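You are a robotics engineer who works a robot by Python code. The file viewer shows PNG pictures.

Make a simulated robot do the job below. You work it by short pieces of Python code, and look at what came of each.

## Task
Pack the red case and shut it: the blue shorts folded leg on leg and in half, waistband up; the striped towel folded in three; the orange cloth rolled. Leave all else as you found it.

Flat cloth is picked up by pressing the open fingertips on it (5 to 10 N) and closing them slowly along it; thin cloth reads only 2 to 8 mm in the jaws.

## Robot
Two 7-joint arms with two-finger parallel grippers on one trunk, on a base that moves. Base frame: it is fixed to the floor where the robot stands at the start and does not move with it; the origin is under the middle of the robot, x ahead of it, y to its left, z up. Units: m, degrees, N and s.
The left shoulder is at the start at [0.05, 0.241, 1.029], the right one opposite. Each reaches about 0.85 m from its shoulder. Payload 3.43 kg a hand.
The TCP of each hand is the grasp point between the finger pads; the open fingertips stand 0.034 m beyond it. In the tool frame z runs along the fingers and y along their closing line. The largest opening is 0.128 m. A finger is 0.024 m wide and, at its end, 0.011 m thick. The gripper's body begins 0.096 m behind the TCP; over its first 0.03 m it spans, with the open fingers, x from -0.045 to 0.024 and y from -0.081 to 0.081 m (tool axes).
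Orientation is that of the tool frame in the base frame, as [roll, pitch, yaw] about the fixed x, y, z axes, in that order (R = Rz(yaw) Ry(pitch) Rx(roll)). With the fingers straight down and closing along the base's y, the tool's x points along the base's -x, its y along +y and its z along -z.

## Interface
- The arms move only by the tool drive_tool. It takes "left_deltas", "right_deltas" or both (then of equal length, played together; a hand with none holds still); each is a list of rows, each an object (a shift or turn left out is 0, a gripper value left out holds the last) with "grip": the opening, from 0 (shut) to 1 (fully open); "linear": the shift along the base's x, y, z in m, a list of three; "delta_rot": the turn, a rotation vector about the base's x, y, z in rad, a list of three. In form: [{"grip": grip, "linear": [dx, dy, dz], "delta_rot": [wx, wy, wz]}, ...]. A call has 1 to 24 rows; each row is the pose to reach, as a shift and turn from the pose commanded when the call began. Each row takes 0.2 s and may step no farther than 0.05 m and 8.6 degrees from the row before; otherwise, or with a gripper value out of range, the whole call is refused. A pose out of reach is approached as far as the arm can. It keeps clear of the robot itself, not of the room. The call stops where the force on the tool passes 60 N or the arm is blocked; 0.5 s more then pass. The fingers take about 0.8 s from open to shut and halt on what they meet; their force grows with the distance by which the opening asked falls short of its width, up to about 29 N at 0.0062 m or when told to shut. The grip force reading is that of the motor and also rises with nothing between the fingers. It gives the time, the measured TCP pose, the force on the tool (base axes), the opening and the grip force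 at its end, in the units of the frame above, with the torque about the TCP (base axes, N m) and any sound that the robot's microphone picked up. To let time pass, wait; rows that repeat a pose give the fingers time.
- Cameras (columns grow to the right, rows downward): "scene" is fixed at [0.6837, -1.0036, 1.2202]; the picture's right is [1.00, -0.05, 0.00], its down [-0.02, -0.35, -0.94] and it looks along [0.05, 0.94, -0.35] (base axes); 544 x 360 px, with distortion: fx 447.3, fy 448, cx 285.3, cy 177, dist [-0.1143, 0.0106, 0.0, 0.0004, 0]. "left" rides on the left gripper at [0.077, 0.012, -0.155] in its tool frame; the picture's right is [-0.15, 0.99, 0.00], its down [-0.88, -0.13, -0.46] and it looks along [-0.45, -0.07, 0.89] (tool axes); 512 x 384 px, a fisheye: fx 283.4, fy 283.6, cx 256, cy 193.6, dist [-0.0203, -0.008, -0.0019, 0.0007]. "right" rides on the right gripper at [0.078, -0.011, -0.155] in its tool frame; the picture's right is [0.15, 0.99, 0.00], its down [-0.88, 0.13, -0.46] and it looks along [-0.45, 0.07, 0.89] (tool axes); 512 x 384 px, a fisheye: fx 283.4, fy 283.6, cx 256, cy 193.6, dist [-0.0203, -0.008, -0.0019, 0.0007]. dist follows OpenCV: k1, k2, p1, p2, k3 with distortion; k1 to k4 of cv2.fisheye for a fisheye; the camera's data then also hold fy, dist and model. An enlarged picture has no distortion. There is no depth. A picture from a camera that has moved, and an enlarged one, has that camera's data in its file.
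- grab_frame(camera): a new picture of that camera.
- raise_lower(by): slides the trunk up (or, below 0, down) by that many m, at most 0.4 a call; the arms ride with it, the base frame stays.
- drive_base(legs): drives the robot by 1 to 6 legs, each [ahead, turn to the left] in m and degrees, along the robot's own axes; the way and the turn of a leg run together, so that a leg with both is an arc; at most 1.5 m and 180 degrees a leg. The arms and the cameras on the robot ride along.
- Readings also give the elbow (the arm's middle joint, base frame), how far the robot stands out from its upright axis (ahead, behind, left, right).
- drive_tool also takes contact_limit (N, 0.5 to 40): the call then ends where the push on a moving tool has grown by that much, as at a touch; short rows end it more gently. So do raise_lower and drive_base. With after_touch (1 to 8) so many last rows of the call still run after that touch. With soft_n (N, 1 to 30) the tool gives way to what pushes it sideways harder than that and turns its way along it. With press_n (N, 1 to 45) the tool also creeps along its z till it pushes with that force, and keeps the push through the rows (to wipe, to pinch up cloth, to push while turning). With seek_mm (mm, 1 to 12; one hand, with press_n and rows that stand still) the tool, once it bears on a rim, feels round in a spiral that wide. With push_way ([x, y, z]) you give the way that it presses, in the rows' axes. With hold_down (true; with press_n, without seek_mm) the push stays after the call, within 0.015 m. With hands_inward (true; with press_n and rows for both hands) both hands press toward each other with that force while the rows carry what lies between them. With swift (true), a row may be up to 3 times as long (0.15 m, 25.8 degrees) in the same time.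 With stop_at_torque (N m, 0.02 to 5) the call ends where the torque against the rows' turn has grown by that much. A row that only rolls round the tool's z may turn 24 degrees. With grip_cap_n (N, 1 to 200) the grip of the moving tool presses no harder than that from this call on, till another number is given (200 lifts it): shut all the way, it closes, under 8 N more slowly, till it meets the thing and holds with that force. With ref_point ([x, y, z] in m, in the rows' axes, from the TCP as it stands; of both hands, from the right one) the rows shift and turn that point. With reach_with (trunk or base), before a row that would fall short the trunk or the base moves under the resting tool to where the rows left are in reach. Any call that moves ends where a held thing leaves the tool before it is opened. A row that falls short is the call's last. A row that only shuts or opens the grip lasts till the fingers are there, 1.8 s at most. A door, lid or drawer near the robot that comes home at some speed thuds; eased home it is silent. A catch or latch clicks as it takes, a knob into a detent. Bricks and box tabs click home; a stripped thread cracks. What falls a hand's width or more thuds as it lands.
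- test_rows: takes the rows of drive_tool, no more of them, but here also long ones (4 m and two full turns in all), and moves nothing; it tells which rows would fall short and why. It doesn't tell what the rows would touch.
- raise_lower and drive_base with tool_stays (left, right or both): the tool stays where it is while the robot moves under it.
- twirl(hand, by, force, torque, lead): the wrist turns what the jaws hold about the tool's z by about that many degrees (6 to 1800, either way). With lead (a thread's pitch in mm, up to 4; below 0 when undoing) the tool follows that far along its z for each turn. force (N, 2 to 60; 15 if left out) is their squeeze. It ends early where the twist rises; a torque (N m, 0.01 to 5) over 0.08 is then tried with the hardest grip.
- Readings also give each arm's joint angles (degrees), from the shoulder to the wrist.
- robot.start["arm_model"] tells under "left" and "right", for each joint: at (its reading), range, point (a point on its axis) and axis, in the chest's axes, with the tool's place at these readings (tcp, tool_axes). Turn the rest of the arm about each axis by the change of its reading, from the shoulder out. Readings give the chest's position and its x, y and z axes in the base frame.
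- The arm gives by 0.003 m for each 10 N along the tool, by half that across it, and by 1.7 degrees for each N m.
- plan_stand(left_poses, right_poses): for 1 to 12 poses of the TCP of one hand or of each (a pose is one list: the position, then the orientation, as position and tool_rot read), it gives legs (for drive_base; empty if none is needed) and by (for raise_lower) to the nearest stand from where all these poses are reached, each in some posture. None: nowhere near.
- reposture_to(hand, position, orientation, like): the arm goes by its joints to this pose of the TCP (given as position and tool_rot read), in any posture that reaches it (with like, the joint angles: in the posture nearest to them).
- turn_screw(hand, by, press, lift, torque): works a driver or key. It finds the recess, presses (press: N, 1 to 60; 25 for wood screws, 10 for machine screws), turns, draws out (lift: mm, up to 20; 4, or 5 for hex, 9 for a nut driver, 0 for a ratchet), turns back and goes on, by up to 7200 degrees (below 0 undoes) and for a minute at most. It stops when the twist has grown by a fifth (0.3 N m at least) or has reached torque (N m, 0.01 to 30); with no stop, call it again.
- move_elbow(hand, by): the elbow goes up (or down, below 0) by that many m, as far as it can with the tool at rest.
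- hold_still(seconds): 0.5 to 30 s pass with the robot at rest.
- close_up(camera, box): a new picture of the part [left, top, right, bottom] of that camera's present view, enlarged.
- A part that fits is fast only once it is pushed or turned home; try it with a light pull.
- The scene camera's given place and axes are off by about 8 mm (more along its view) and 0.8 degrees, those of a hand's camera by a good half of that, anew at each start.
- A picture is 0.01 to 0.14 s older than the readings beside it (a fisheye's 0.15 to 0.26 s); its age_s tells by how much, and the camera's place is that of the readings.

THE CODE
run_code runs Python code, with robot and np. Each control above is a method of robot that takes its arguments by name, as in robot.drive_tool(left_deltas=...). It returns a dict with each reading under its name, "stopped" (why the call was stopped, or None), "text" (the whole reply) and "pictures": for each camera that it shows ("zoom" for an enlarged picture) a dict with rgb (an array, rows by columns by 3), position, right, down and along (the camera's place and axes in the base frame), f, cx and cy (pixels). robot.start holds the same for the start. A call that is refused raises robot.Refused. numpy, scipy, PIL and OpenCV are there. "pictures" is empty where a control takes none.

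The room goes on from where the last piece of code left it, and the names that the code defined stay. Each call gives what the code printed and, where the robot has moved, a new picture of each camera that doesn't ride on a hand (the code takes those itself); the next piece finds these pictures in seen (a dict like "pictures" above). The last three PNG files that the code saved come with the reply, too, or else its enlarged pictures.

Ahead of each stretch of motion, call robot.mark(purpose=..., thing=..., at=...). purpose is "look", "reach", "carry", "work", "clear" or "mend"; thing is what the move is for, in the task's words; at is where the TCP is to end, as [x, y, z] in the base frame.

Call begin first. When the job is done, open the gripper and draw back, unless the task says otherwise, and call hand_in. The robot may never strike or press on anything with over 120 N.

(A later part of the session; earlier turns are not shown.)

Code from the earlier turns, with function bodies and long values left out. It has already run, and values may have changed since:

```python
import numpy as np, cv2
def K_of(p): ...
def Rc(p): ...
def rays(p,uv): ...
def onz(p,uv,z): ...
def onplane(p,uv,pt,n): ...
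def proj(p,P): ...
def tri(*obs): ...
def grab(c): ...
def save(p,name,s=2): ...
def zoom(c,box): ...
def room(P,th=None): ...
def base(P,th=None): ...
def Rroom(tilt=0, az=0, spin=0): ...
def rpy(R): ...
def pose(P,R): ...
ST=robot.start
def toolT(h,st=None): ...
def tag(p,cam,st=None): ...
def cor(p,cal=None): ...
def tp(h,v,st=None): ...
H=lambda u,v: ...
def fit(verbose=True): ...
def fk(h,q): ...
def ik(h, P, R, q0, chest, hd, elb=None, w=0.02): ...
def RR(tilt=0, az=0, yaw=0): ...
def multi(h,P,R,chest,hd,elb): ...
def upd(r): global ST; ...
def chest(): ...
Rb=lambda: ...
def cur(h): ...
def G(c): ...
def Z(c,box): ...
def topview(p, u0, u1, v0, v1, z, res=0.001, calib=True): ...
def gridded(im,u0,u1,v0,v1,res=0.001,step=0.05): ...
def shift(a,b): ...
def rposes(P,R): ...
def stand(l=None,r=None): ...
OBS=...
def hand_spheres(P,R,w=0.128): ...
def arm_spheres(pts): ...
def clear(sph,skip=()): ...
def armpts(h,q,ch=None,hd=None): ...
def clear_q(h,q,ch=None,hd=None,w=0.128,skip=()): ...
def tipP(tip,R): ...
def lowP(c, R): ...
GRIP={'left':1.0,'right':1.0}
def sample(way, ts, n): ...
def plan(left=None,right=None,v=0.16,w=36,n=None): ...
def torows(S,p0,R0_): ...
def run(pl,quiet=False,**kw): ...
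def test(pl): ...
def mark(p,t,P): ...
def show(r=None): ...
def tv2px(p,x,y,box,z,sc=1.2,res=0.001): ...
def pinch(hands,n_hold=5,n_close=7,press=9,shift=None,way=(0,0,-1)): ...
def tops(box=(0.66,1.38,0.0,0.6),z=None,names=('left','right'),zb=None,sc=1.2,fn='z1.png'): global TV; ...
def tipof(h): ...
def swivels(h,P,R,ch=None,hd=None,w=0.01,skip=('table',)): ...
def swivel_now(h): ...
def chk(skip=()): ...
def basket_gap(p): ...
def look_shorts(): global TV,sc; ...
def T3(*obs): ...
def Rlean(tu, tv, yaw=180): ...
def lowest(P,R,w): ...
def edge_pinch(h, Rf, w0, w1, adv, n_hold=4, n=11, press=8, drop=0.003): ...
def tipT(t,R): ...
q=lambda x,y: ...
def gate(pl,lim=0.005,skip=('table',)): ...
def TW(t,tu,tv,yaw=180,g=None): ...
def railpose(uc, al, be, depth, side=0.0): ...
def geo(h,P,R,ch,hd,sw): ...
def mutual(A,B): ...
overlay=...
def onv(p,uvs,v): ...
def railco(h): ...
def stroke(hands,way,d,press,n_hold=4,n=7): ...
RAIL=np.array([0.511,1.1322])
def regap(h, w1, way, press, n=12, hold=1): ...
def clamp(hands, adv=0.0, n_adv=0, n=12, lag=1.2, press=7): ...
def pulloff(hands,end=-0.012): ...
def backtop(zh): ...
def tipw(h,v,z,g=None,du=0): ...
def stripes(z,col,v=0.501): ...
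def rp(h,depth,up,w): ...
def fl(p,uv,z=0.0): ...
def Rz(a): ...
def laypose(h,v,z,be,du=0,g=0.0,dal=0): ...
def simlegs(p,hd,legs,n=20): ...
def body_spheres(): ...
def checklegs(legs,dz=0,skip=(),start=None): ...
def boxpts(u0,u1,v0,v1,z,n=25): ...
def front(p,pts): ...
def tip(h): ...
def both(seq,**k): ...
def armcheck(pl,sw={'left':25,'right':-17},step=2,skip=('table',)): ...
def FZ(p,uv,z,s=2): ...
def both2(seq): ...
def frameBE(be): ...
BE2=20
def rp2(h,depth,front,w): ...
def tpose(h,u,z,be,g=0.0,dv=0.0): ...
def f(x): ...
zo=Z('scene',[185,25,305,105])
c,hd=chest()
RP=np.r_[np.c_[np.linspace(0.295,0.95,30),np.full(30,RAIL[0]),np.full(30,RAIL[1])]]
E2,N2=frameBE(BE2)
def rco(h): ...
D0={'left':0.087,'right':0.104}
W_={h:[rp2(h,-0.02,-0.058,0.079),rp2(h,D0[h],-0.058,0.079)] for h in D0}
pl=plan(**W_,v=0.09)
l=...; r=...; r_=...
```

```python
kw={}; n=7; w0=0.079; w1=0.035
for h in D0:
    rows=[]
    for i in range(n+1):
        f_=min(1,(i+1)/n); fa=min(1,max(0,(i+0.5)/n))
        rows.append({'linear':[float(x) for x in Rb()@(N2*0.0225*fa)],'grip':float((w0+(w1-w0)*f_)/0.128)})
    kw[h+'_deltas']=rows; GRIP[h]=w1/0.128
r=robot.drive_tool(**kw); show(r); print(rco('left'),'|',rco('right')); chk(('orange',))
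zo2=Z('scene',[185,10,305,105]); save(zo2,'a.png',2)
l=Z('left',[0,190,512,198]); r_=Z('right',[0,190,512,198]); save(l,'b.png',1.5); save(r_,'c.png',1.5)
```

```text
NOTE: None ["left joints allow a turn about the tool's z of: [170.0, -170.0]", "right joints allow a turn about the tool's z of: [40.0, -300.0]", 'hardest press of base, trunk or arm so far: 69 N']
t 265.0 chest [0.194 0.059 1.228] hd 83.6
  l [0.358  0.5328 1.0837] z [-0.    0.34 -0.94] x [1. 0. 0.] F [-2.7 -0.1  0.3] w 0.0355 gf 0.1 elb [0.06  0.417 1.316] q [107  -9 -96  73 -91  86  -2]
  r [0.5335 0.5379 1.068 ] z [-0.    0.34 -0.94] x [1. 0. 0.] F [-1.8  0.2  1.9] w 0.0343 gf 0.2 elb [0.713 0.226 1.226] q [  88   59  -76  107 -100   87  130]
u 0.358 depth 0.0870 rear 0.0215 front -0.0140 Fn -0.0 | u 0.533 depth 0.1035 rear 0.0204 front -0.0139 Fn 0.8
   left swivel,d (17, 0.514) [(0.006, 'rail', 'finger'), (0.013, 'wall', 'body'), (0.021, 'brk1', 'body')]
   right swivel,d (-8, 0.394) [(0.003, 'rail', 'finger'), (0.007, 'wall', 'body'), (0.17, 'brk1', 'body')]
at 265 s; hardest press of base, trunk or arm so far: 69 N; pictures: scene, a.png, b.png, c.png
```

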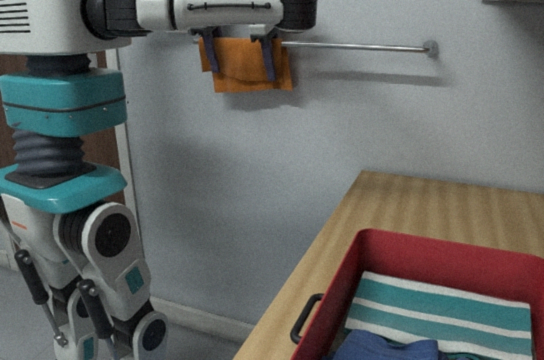

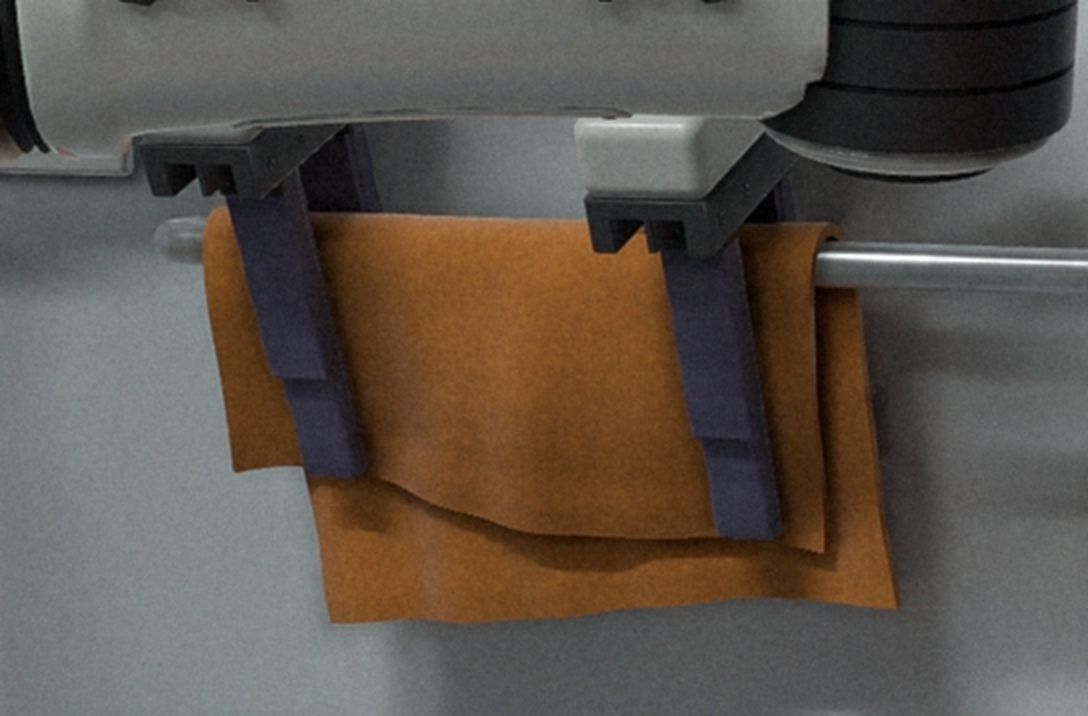

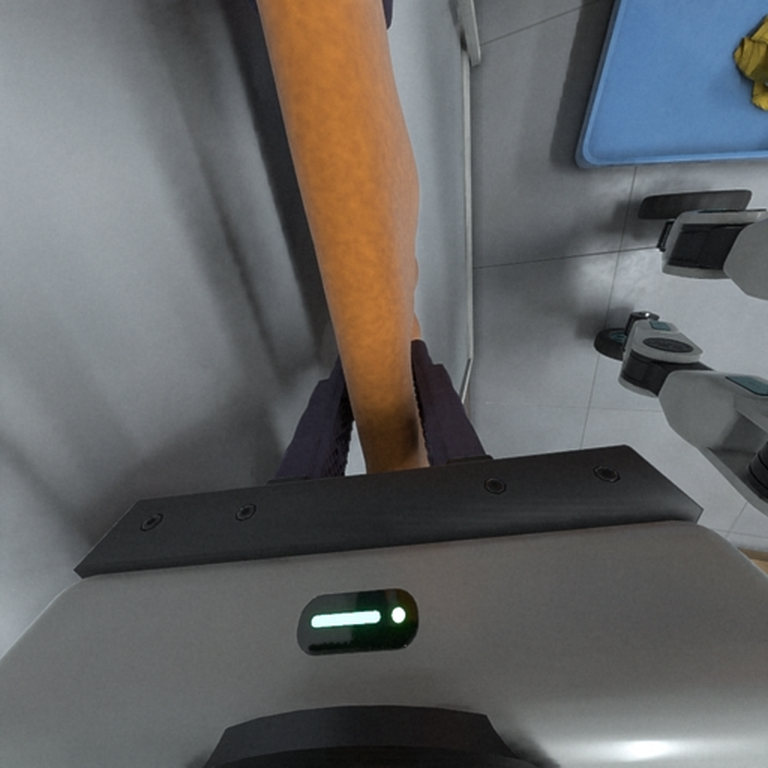

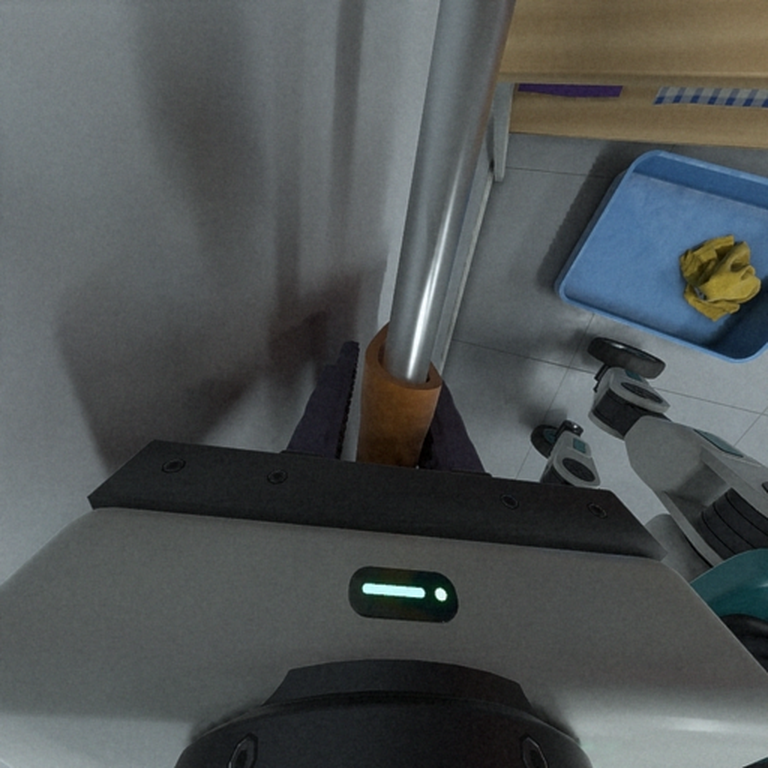

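```python
def depth2(h): return (tip(h)-np.array([0,*RAIL]))@E2
def upstroke(dend,n_hold=4,n=10,press=6):
    kw={}
    for h in('left','right'):
        d=dend[h]-depth2(h) if isinstance(dend,dict) else dend-depth2(h)
        kw[h+'_deltas']=[{'linear':[0,0,0],'grip':GRIP[h]}]*n_hold+[{'linear':[float(x) for x in Rb()@(E2*d*(i+1)/n)],'grip':GRIP[h]} for i in range(n)]
    r=robot.drive_tool(press_n=press,push_way=[float(x) for x in Rb()@N2],**kw); show(r); return r
mark('work','orange cloth',rp2('right',0.034,-0.011,0.035)[0])
r=upstroke(0.034,n_hold=5,n=12); print(rco('left'),'|',rco('right')); chk(('orange',))
zo2=Z('scene',[175,5,315,135]); save(zo2,'a.png',2)
l=Z('left',[156,94,356,294]); r_=Z('right',[156,94,356,294]); save(l,'b.png',1.5); save(r_,'c.png',1.5)
```

```text
NOTE: None ["left joints allow a turn about the tool's z of: [160.0, -170.0]", "right joints allow a turn about the tool's z of: [40.0, -300.0]", 'hardest press of base, trunk or arm so far: 69 N']
t 269.1 chest [0.194 0.058 1.228] hd 83.6
  l [0.3592 0.5197 1.1353] z [-0.    0.34 -0.94] x [ 1. -0. -0.] F [-1.7 -5.3 -2.6] w 0.0363 gf 3.1 elb [0.06  0.407 1.341] q [112  -9 -92  72 -87  90  -3]
  r [0.5335 0.5199 1.1339] z [-0.    0.33 -0.94] x [1.   0.01 0.  ] F [-1.1 -5.4 -2.1] w 0.0355 gf 3.5 elb [0.713 0.227 1.247] q [ 94  58 -71 107 -94  96 130]
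u 0.359 depth 0.0341 rear 0.0273 front -0.0090 Fn -5.9 | u 0.533 depth 0.0355 rear 0.0264 front -0.0091 Fn -5.8
   left swivel,d (18, 0.518) [(-0.001, 'rail', 'finger'), (0.026, 'brk1', 'finger'), (0.027, 'wall', 'body')]
   right swivel,d (-12, 0.395) [(-0.003, 'rail', 'finger'), (0.025, 'wall', 'body'), (0.187, 'brk1', 'body')]
at 270 s; hardest press of base, trunk or arm so far: 69 N; pictures: scene, a.png, b.png, c.png
```

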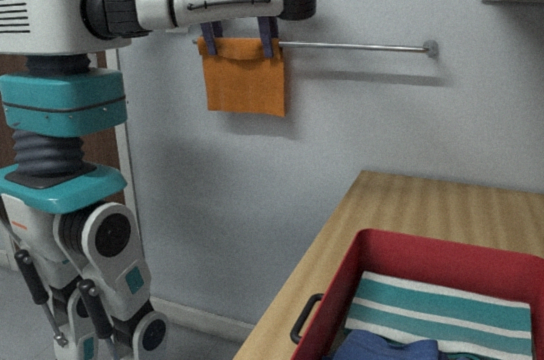

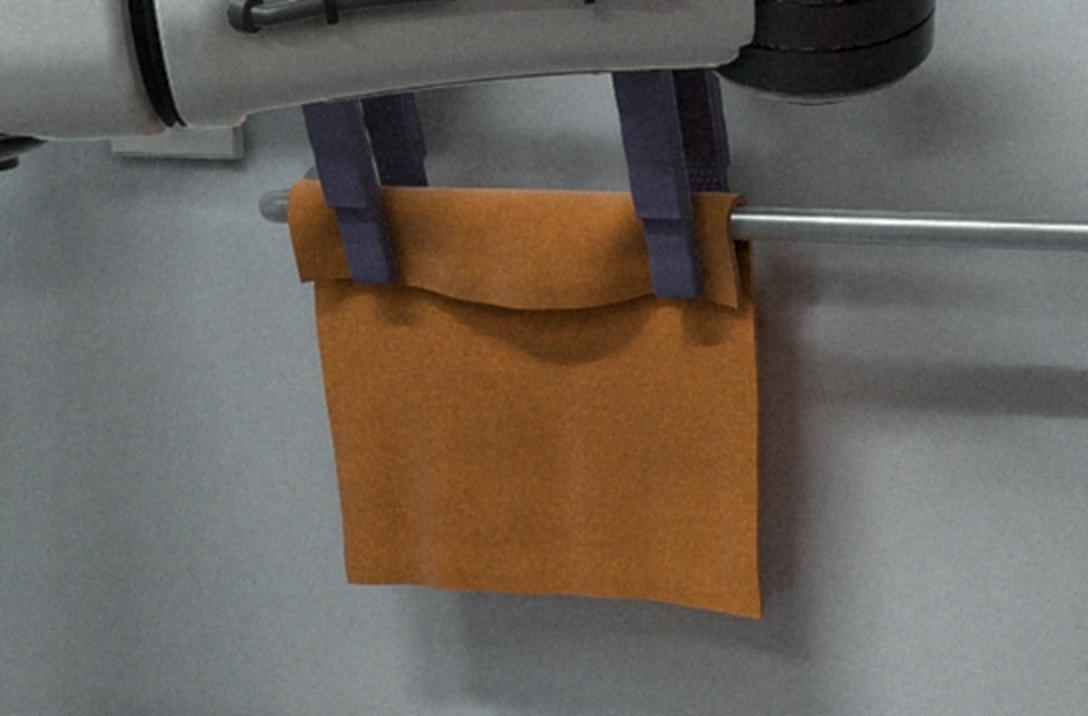

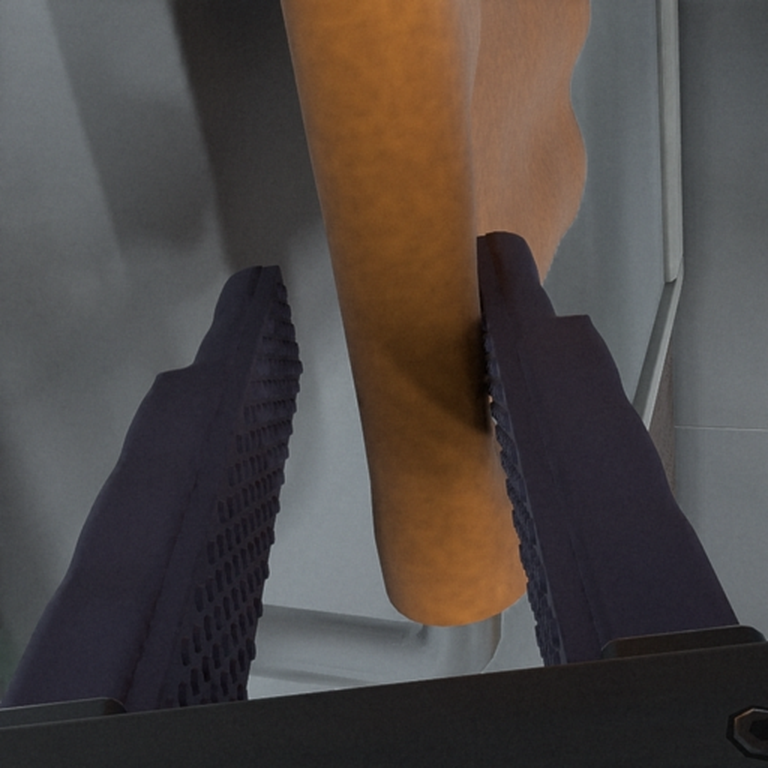

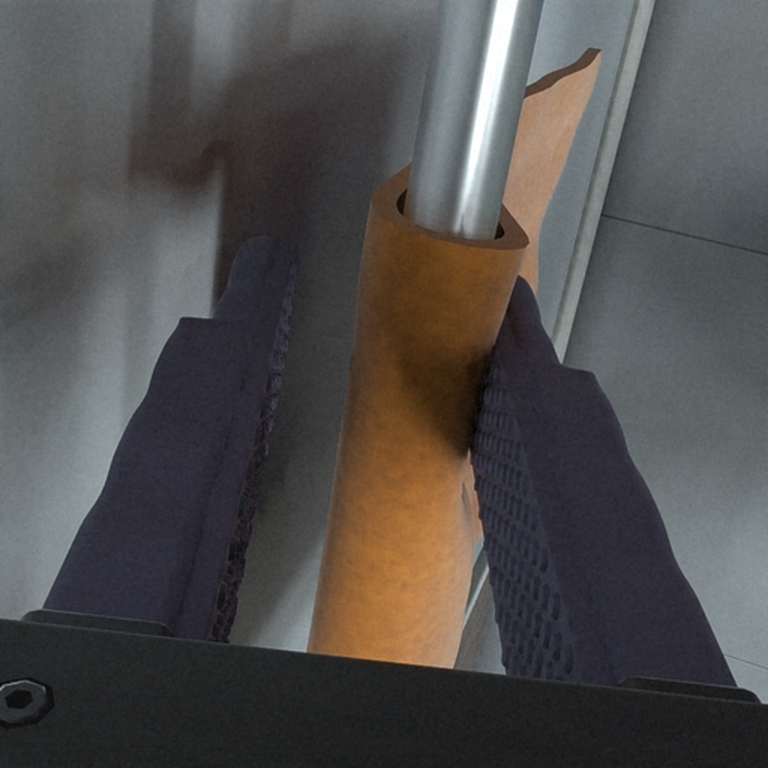

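```python
kw={}; n=6
for h in('left','right'):
    w0=ST[h+'_grip_width']; w1=0.019; d=0.0215-depth2(h); rows=[]
    for i in range(3): rows.append({'linear':[float(x) for x in Rb()@(E2*d*(i+1)/3)],'grip':GRIP[h]})
    for i in range(n+2):
        f_=min(1,(i+1)/n); fa=min(1,max(0,(i+1-1.2)/n)); w=w0+(w1-w0)*f_ if i<n else 0.0
        rows.append({'linear':[float(x) for x in Rb()@(E2*d-N2*(w0-0.022)*fa/2)],'grip':float(w/0.128)})
    kw[h+'_deltas']=rows; GRIP[h]=0.0
mark('reach','orange cloth',rp2('right',0.0215,-0.011,0.022)[0])
r=robot.drive_tool(press_n=6,push_way=[float(x) for x in Rb()@N2],**kw); show(r); print(rco('left'),'|',rco('right'))
zo2=Z('scene',[175,5,315,135]); save(zo2,'a.png',2)
l=Z('left',[156,94,356,294]); r_=Z('right',[156,94,356,294]); save(l,'b.png',1); save(r_,'c.png',1)
```

```text
NOTE: None ["left joints allow a turn about the tool's z of: [170.0, -170.0]", "right joints allow a turn about the tool's z of: [40.0, -300.0]", 'hardest press of base, trunk or arm so far: 69 N']
t 272.6 chest [0.194 0.058 1.228] hd 83.6
  l [0.3593 0.5083 1.1459] z [-0.    0.34 -0.94] x [ 1. -0. -0.] F [-1.2 -4.9  1.7] w 0.0203 gf 28.4 elb [0.06  0.405 1.348] q [113  -9 -91  73 -86  92  -2]
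  r [0.5334 0.5082 1.1453] z [-0.    0.33 -0.94] x [ 1.  0. -0.] F [-1.5 -7.1  2.7] w 0.0203 gf 28.9 elb [0.715 0.222 1.251] q [ 95  59 -70 108 -93  98 131]
u 0.359 depth 0.0202 rear 0.0120 front -0.0083 Fn -4.0 | u 0.533 depth 0.0207 rear 0.0117 front -0.0086 Fn -5.8
at 273 s; hardest press of base, trunk or arm so far: 69 N; pictures: scene, a.png, b.png, c.png
```

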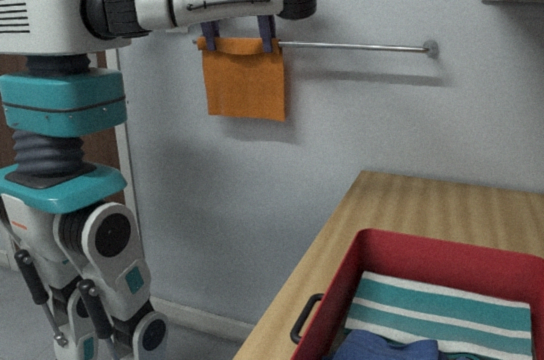

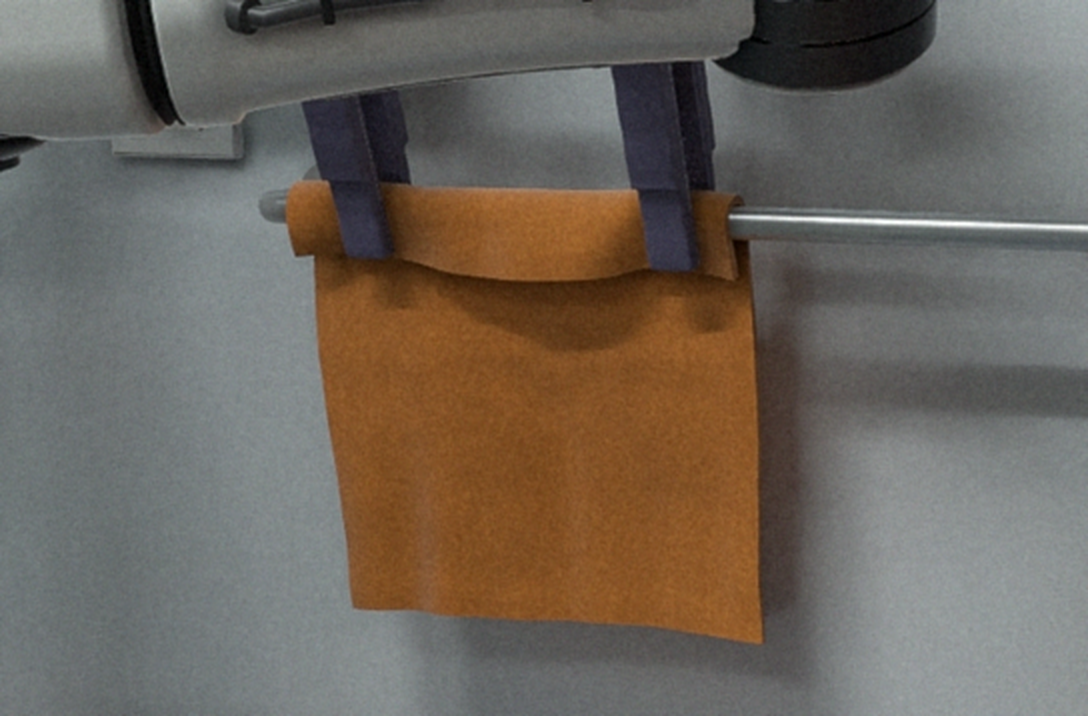

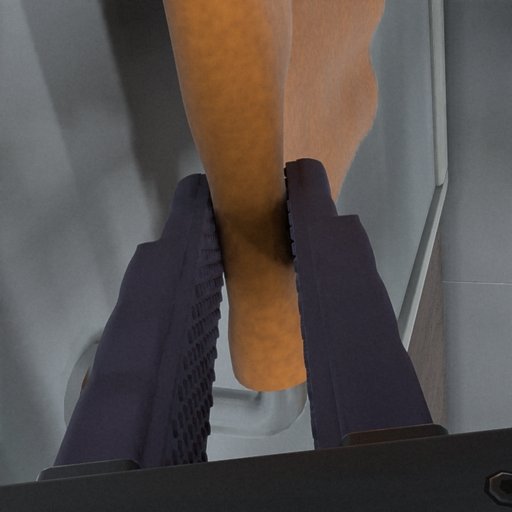

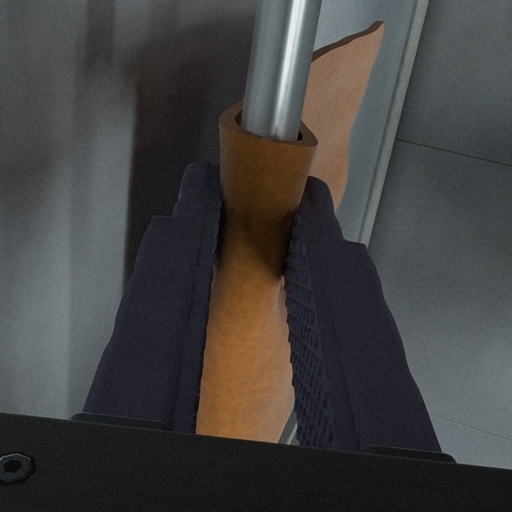

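```python
def pull2(ends,step=0.002,side=0.0):
    D={h:depth2(h) for h in ends}; n=int(np.ceil(max(abs(D[h]-ends[h]) for h in ends)/step)); kw={}
    for h in ends: kw[h+'_deltas']=[{'linear':[float(x) for x in Rb()@(E2*(ends[h]-D[h])*(i+1)/n+N2*side)],'grip':0.0} for i in range(n)]
    r=robot.drive_tool(grip_cap_n=200,**kw); show(r); return r
mark('carry','orange cloth',rp2('right',-0.013,-0.002,0.006)[0])
r=pull2({'right':-0.013,'left':0.008},side=-0.0003); print(rco('left'),'|',rco('right'))
zo2=Z('scene',[175,5,315,135]); save(zo2,'a.png',2)
l=Z('left',[156,94,356,294]); r_=Z('right',[156,94,356,294]); save(l,'b.png',1); save(r_,'c.png',1)
```

```text
NOTE: None ["left joints allow a turn about the tool's z of: [170.0, -170.0]", "right joints allow a turn about the tool's z of: [40.0, -300.0]", 'hardest press of base, trunk or arm so far: 69 N']
t 276.3 chest [0.194 0.06  1.227] hd 83.6
  l [0.3589 0.5065 1.151 ] z [ 0.    0.33 -0.94] x [ 1. -0. -0.] F [ -1.2  -2.  -12.5] w 0.0203 gf 28.0 elb [0.059 0.404 1.351] q [114  -9 -91  73 -86  92  -2]
  r [0.5333 0.5002 1.1827] z [-0.    0.35 -0.94] x [1. 0. 0.] F [-1.4  1.4  1.7] w 0.0062 gf 14.1 elb [0.713 0.223 1.264] q [ 99  59 -68 108 -90 102 132]
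u 0.359 depth 0.0148 rear 0.0120 front -0.0083 Fn -6.1 | u 0.533 depth -0.0171 rear 0.0104 front 0.0042 Fn 1.9
at 277 s; hardest press of base, trunk or arm so far: 69 N; pictures: scene, a.png, b.png, c.png
```

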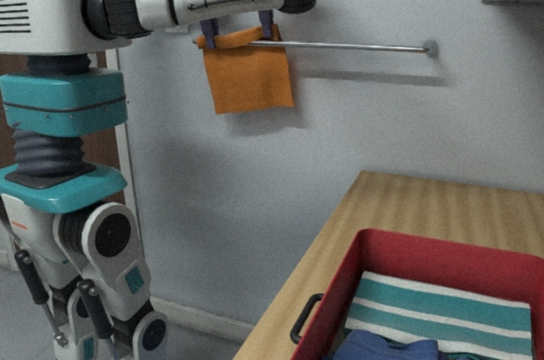

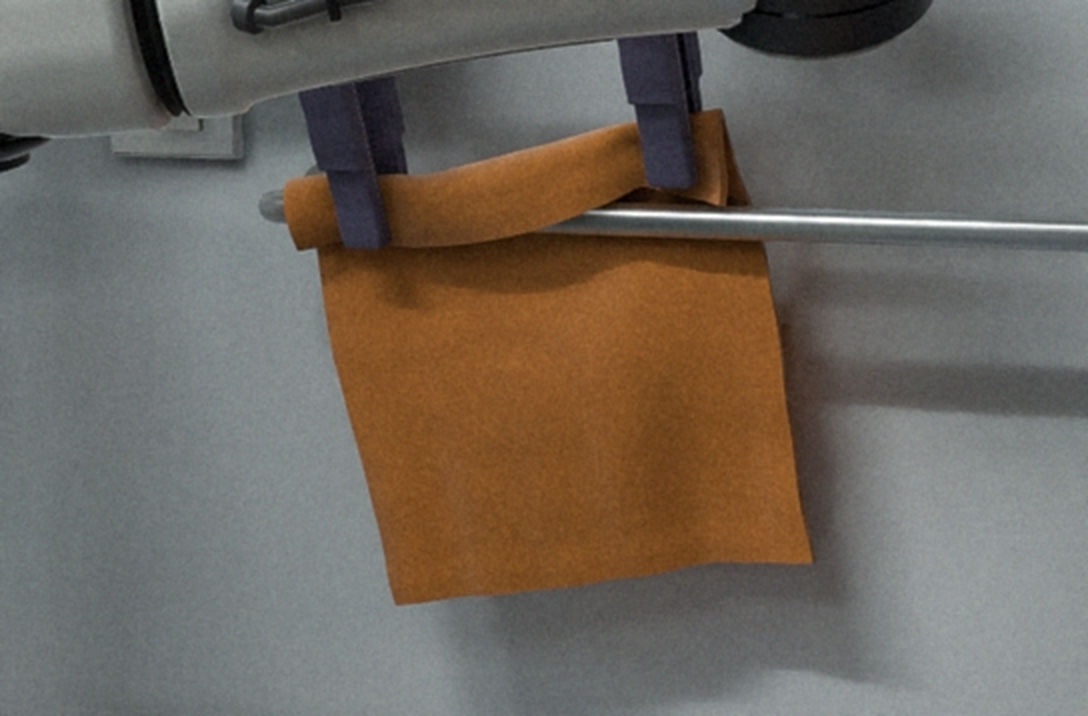

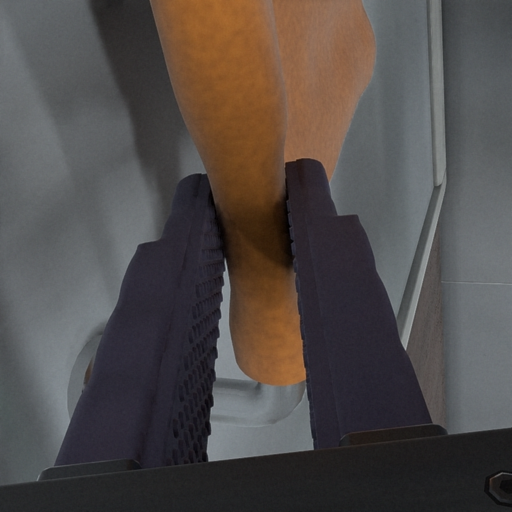

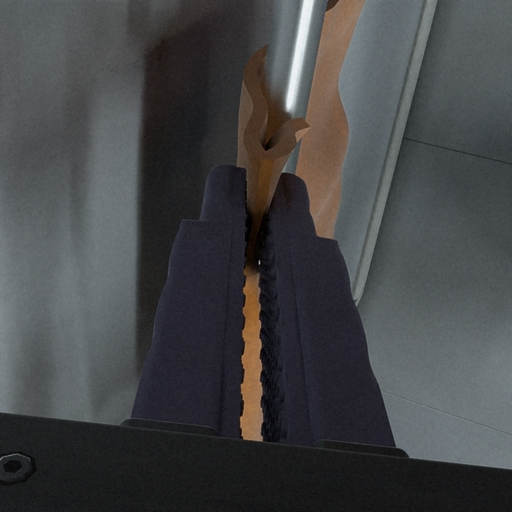

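```python
mark('carry','orange cloth',rp2('left',-0.017,0.004,0.006)[0])
r=pull2({'left':-0.009}); print(rco('left'),'|',rco('right')); chk(('orange',))
zo2=Z('scene',[175,5,315,135]); save(zo2,'a.png',2)
l=Z('left',[106,44,406,344]); r_=Z('right',[156,94,356,294]); save(l,'b.png',1.5); save(r_,'c.png',1)
```

```text
NOTE: None ["left joints allow a turn about the tool's z of: [170.0, -180.0]", 'hardest press of base, trunk or arm so far: 69 N']
t 279.6 chest [0.194 0.059 1.228] hd 83.6
  l [0.3586 0.4994 1.1796] z [-0.    0.35 -0.94] x [ 1. -0. -0.] F [-1.7 -0.1  1. ] w 0.0082 gf 18.4 elb [0.061 0.397 1.365] q [117  -9 -88  72 -84  95  -2]
  r [0.5333 0.4996 1.1804] z [ 0.    0.35 -0.94] x [1. 0. 0.] F [-1.3  1.2  1.6] w 0.0059 gf 14.1 elb [0.714 0.222 1.262] q [ 99  59 -68 108 -90 102 132]
u 0.359 depth -0.0145 rear 0.0096 front 0.0014 Fn 0.2 | u 0.533 depth -0.0152 rear 0.0089 front 0.0030 Fn 1.6
   left swivel,d (18, 0.518) [(0.005, 'rail', 'finger'), (0.028, 'brk1', 'finger'), (0.047, 'wall', 'body')]
   right swivel,d (-15, 0.391) [(0.005, 'rail', 'finger'), (0.046, 'wall', 'body'), (0.202, 'brk1', 'finger')]
at 280 s; hardest press of base, trunk or arm so far: 69 N; pictures: scene, a.png, b.png, c.png
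```

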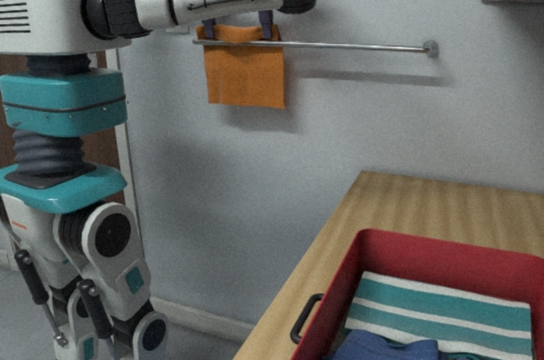

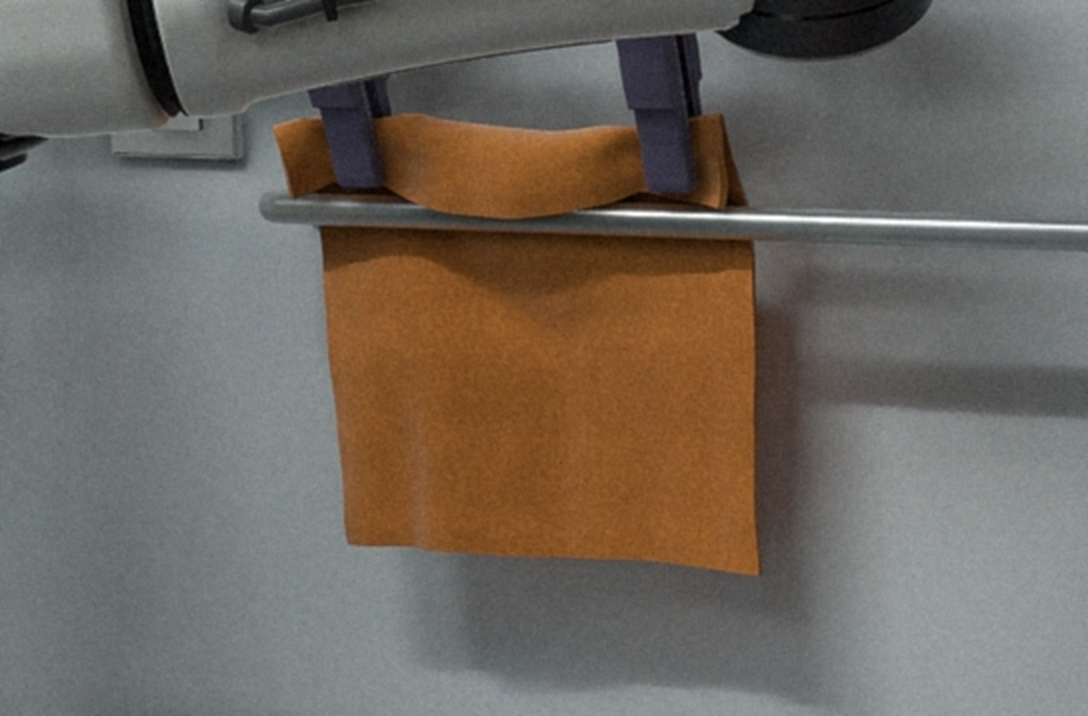

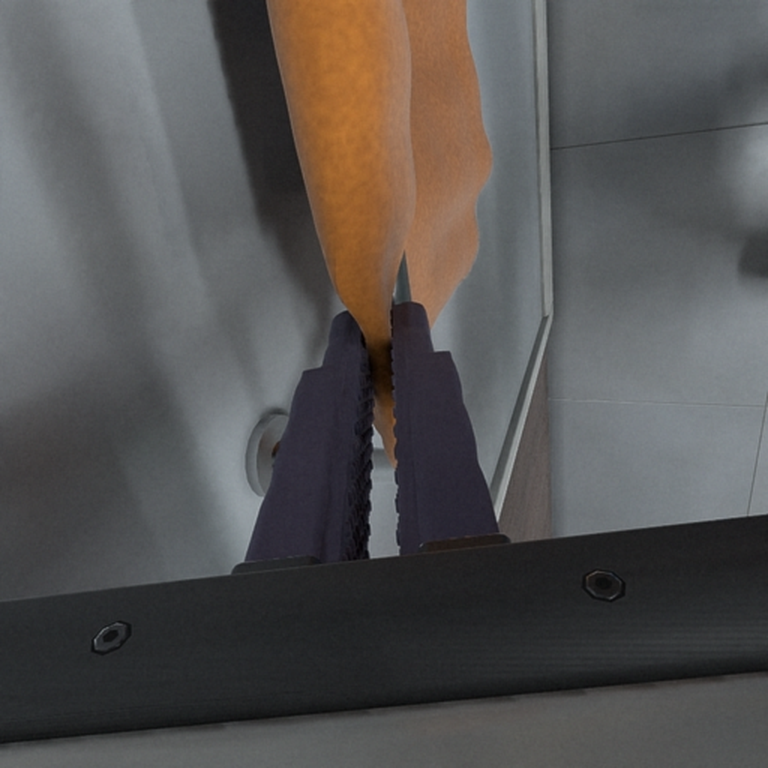

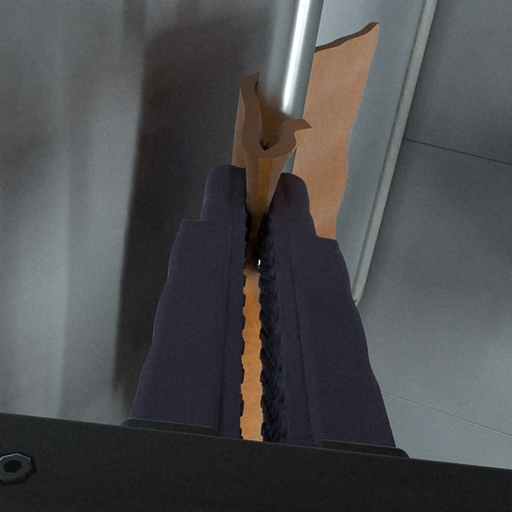

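```python
OBS.pop('orange',None)
W_={h:[(cur(h)[0]+[(-0.001 if h=='left' else 0.001),-0.035,0.07],Rlean(0,26,180),0.0)] for h in('left','right')}
pl=plan(**W_,v=0.1); test(pl); armcheck(pl,{'left':18,'right':-15})
if gate(pl,0.003):
    mark('carry','orange cloth',[0.74,0.17,1.25])
    r=run(pl)
    _=checklegs([[0,-40]])
```

```text
4 rows: every row is in reach
   left {'rail': (0.021, 'finger', 0), 'brk1': (0.034, 'finger', 0)}
   right {'rail': (0.022, 'finger', 0)}
   left d 0.514 0.517 q2min -14.0 q6max 103.0 {}
   right d 0.377 0.386 q2min 58.0 q6max 103.0 {}
NOTE: None ["left joints allow a turn about the tool's z of: [170.0, -170.0]", "right joints allow a turn about the tool's z of: [30.0, -300.0]", 'hardest press of base, trunk or arm so far: 69 N']
t 281.4 chest [0.194 0.059 1.225] hd 83.6
  l [0.3575 0.4644 1.2497] z [-0.    0.44 -0.9 ] x [ 1. -0. -0.] F [-1.8 -0.1  0.4] w 0.0082 gf 17.8 elb [0.062 0.369 1.404] q [126 -10 -84  73 -82 100   0]
  r [0.5347 0.4648 1.2485] z [-0.    0.43 -0.9 ] x [ 1.   -0.   -0.01] F [-2.7  1.   1.8] w 0.0059 gf 14.0 elb [0.718 0.202 1.286] q [109  61 -65 110 -84 107 134]
end [0.194 0.059] 43.6 basket 0.2927 table corner 0.734 {'brk1': (0.078, 'lfinger', 84), 'rail': (0.08, 'rfinger', 84), 'wall': (0.093, 'rbody', 84)}
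at 282 s; hardest press of base, trunk or arm so far: 69 N; pictures: scene
```

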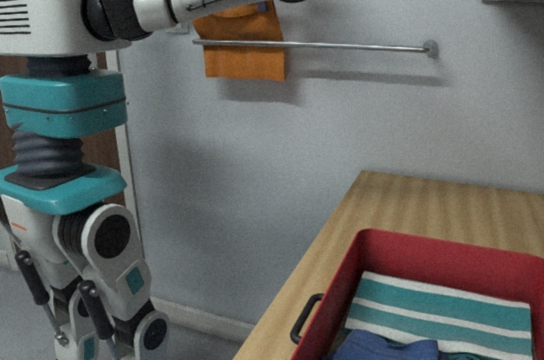

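```python
r=robot.drive_base(legs=[[0,-40]]); show(r); chk(); print(tip('left'),tip('right'))
c,hd=chest()
for hh in (35,25,15,7):
    s=''
    for h in('left','right'):
        P,R=cur(h); d,q2,q6,pts=geo(h,P,R,c,hh,15 if h=='left' else -10); s+=' | %s d %.3f q2 %.0f q6 %.0f elb %s %s'%(h[0],d,q2,q6,pts[3].round(2),clear(arm_spheres(pts))[0])
    print(hh,s)
save(Z('scene',[180,0,380,132]),'a.png',2); save(Z('right',[106,44,406,344]),'c.png',1.5); save(Z('left',[0,190,512,198]),'b.png',1.5)
```

```text
NOTE: None ['hardest press of base, trunk or arm so far: 69 N']
t 284.2 chest [0.194 0.059 1.225] hd 43.2
  l [0.5802 0.2632 1.2495] z [ 0.28  0.33 -0.9 ] x [ 0.76 -0.65 -0.  ] F [-2.5  0.2  1.6] w 0.0078 gf 17.3 elb [0.294 0.381 1.404] q [126 -10 -84  73 -82 100   0]
  r [0.7152 0.1495 1.2486] z [ 0.28  0.33 -0.9 ] x [ 0.76 -0.65 -0.  ] F [-2.   2.5  1.6] w 0.0055 gf 28.8 elb [ 0.687 -0.17   1.286] q [109  61 -65 111 -84 107 134]
   left swivel,d (23, 0.514) [(0.156, 'wall', 'upper'), (0.206, 'brk1', 'upper'), (0.216, 'rail', 'upper')]
   right swivel,d (-19, 0.38) [(0.292, 'shelf', 'cam'), (0.334, 'cleatR', 'upper'), (0.339, 'rail', 'finger')]
[0.5897 0.2746 1.2189] [0.7247 0.1608 1.2179]
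35  | l d 0.490 q2 -5 q6 108 elb [0.32 0.41 1.38] (0.126, 'wall', 'upper') | r d 0.407 q2 49 q6 99 elb [ 0.65 -0.19  1.31] (0.339, 'shelf', 'upper')
25  | l d 0.459 q2 6 q6 110 elb [0.36 0.44 1.39] (0.101, 'wall', 'upper') | r d 0.442 q2 34 q6 98 elb [ 0.63 -0.19  1.31] (0.348, 'shelf', 'fore')
15  | l d 0.427 q2 17 q6 113 elb [0.39 0.45 1.39] (0.083, 'wall', 'upper') | r d 0.479 q2 20 q6 96 elb [ 0.6  -0.19  1.31] (0.348, 'shelf', 'fore')
7  | l d 0.401 q2 26 q6 115 elb [0.41 0.46 1.39] (0.073, 'wall', 'upper') | r d 0.508 q2 8 q6 94 elb [ 0.56 -0.18  1.32] (0.348, 'shelf', 'fore')
at 286 s; hardest press of base, trunk or arm so far: 69 N; pictures: scene, a.png, c.png, b.png
```

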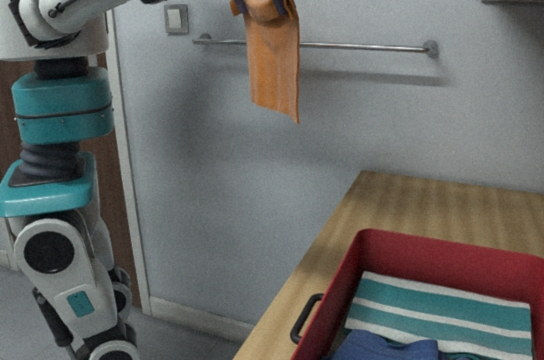

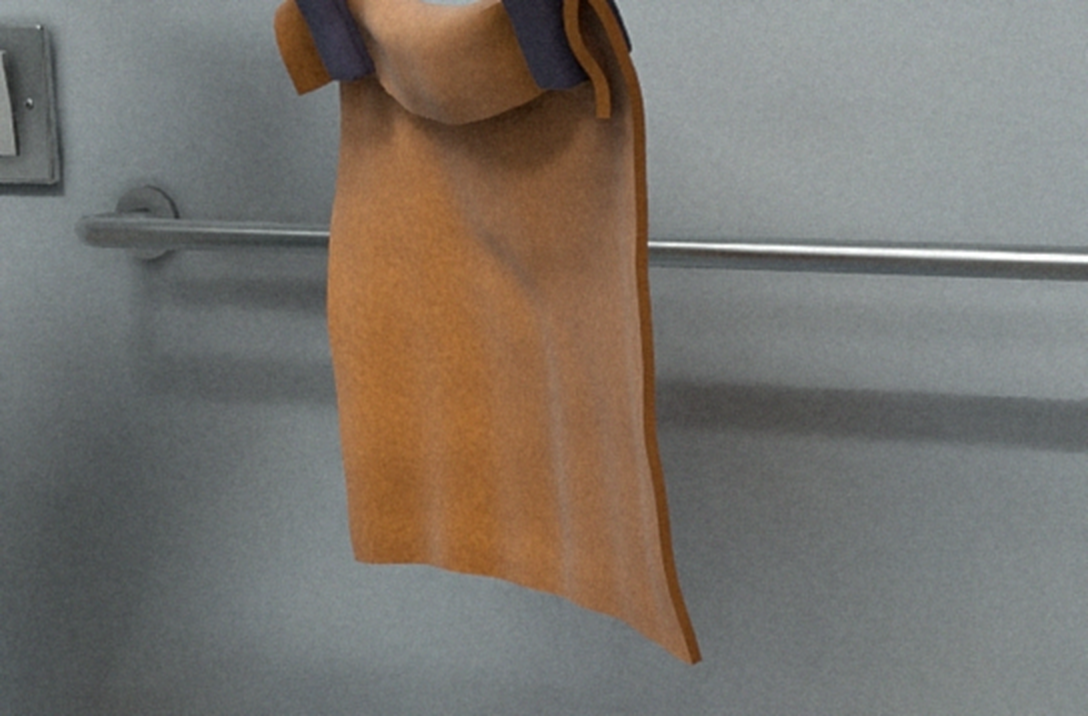

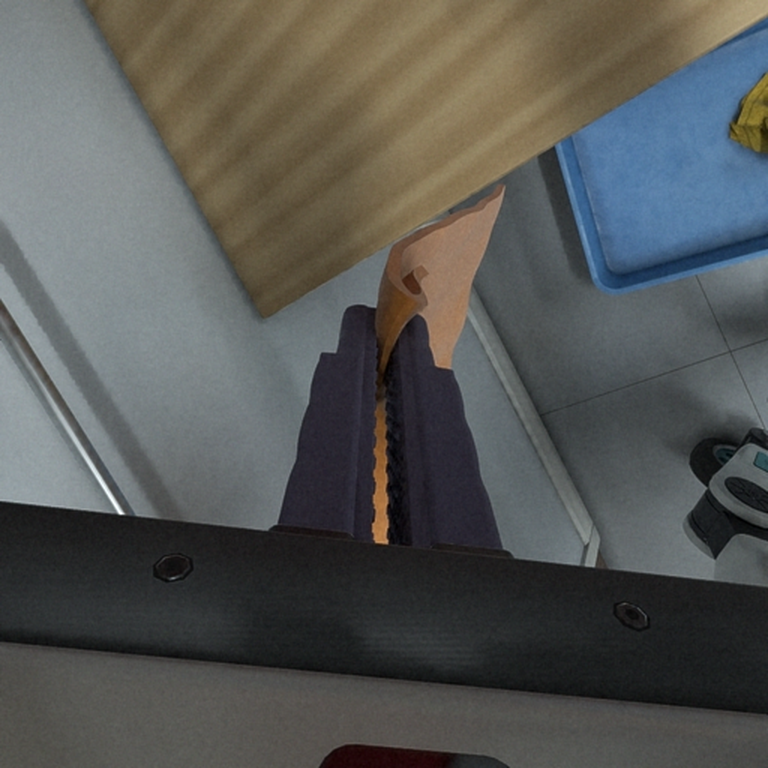

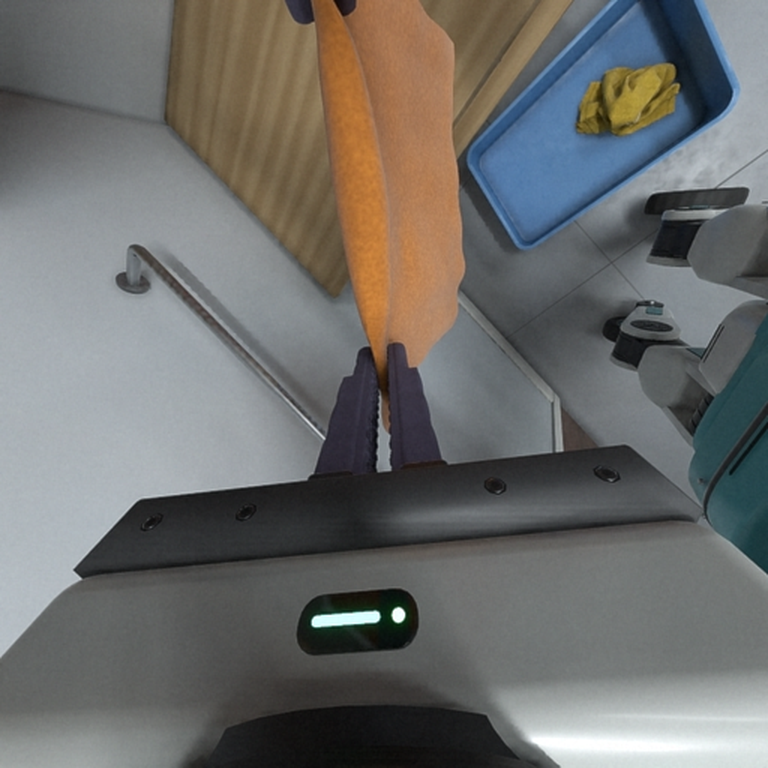

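```python
mark('carry','orange cloth',cur('right')[0])
r=robot.drive_base(legs=[[0,-36]],tool_stays='both'); show(r); chk(); print(tip('left'),tip('right'),np.linalg.norm(tip('left')-tip('right')))
```

```text
NOTE: None ['hardest press of base, trunk or arm so far: 69 N']
t 292.3 chest [0.194 0.059 1.225] hd 7.5
  l [0.58   0.2644 1.2494] z [ 0.28  0.34 -0.9 ] x [ 0.76 -0.64 -0.  ] F [-1.2  2.5  2.2] w 0.0078 gf 17.1 elb [0.416 0.462 1.398] q [128  29 -87 106 -76 113  27]
  r [0.7149 0.1517 1.2491] z [ 0.28  0.33 -0.9 ] x [ 0.77 -0.64  0.  ] F [0.8 2.4 1.3] w 0.0055 gf 28.8 elb [ 0.569 -0.18   1.322] q [107  11 -69  75 -90  94 114]
   left swivel,d (16, 0.401) [(0.074, 'wall', 'upper'), (0.147, 'brk1', 'upper'), (0.152, 'rail', 'upper')]
   right swivel,d (-9, 0.509) [(0.292, 'shelf', 'cam'), (0.336, 'rail', 'finger'), (0.387, 'wall', 'body')]
[0.5896 0.2758 1.2188] [0.7243 0.1629 1.2184] 0.17580115758036327
at 292 s; hardest press of base, trunk or arm so far: 69 N; pictures: scene
```

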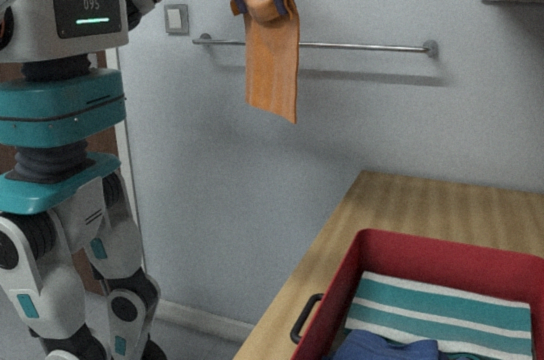

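```python
SP=0.1765
def pair(u,v,z,az,be,w=0.0):
    R=Rz(az)@Rlean(0,be,180); e=Rz(az)[:,0]; M=np.array([u,v,z])
    return {'left':(M-e*SP/2-0.034*R[:,2],R,w/0.128),'right':(M+e*SP/2-0.034*R[:,2],R,w/0.128)}
def pairs(seq): 
    L=[pair(*x) for x in seq]; return {h:[p[h] for p in L] for h in('left','right')}
M0=(tip('left')+tip('right'))/2; VC=0.2
a0=np.array([*M0,-40,26]); a1=np.array([0.797,VC,1.185,-90,9])
seq=[tuple(a0+(a1-a0)*t) for t in (0.2,0.4,0.6,0.8,1.0)]
pl=plan(**pairs(seq),v=0.12,w=28); test(pl); armcheck(pl,{'left':15,'right':-10})
print([round(float(np.linalg.norm((a[0]+.034*a[1][:,2])-(b[0]+.034*b[1][:,2]))),4) for a,b in zip(pl['left'],pl['right'])])
c,hd=chest()
for chz in (1.05,):
  for u,z,be in((0.797,1.01,9),(0.83,0.96,12),(0.88,0.91,20),(0.93,0.86,29),(0.975,0.82,39),(0.955,0.797,34),(0.90,0.80,22)):
    s=''
    for h in('left','right'):
        P,R,_=pair(u,VC,z,-90,be)[h]; d,q2,q6,pts=geo(h,P,R,np.array([c[0],c[1],chz]),hd,10 if h=='left' else -10)
        s+=' | %s d %.3f q2 %.0f q6 %.0f %s %s'%(h[0],d,q2,q6,clear(arm_spheres(pts))[0],clear(hand_spheres(P,R,0.007))[0])
    print(chz,u,z,be,s)
```

```text
10 rows: every row is in reach
   left {}
   right {}
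   left d 0.407 0.588 q2min 7.0 q6max 112.0 {}
   right d 0.512 0.603 q2min -12.0 q6max 107.0 {}
[0.1761, 0.1765, 0.1765, 0.1765, 0.1765, 0.1764, 0.1765, 0.1764, 0.1765, 0.1765]
1.05 0.797 1.01 9  | l d 0.588 q2 7 q6 101 (0.078, 'rail', 'upper') (0.17, 'rail', 'body') | r d 0.603 q2 -12 q6 107 (0.242, 'shelf', 'fore') (0.172, 'cleft', 'finger')
1.05 0.83 0.96 12  | l d 0.588 q2 7 q6 92 (0.073, 'rail', 'upper') (0.17, 'rail', 'body') | r d 0.601 q2 -11 q6 99 (0.228, 'shelf', 'fore') (0.116, 'cleft', 'finger')
1.05 0.88 0.91 20  | l d 0.587 q2 7 q6 79 (0.071, 'rail', 'upper') (0.127, 'table', 'finger') | r d 0.598 q2 -10 q6 88 (0.232, 'shelf', 'fore') (0.062, 'cleft', 'finger')
1.05 0.93 0.86 29  | l d 0.589 q2 6 q6 64 (0.079, 'rail', 'upper') (0.076, 'table', 'finger') | r d 0.599 q2 -10 q6 74 (0.201, 'cleft', 'fore') (0.042, 'cleft', 'finger')
1.05 0.975 0.82 39  | l d 0.594 q2 5 q6 48 (0.1, 'rail', 'upper') (0.034, 'table', 'finger') | r d 0.603 q2 -11 q6 60 (0.142, 'cleft', 'fore') (0.034, 'table', 'finger')
1.05 0.955 0.797 34  | l d 0.593 q2 5 q6 52 (0.101, 'rail', 'upper') (0.012, 'table', 'finger') | r d 0.602 q2 -11 q6 63 (0.135, 'cleft', 'fore') (0.012, 'table', 'finger')
1.05 0.9 0.8 22  | l d 0.587 q2 7 q6 66 (0.084, 'rail', 'upper') (0.017, 'table', 'finger') | r d 0.597 q2 -9 q6 76 (0.162, 'cleft', 'fore') (0.017, 'table', 'finger')
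at 293 s; hardest press of base, trunk or arm so far: 69 N; pictures: scene
```

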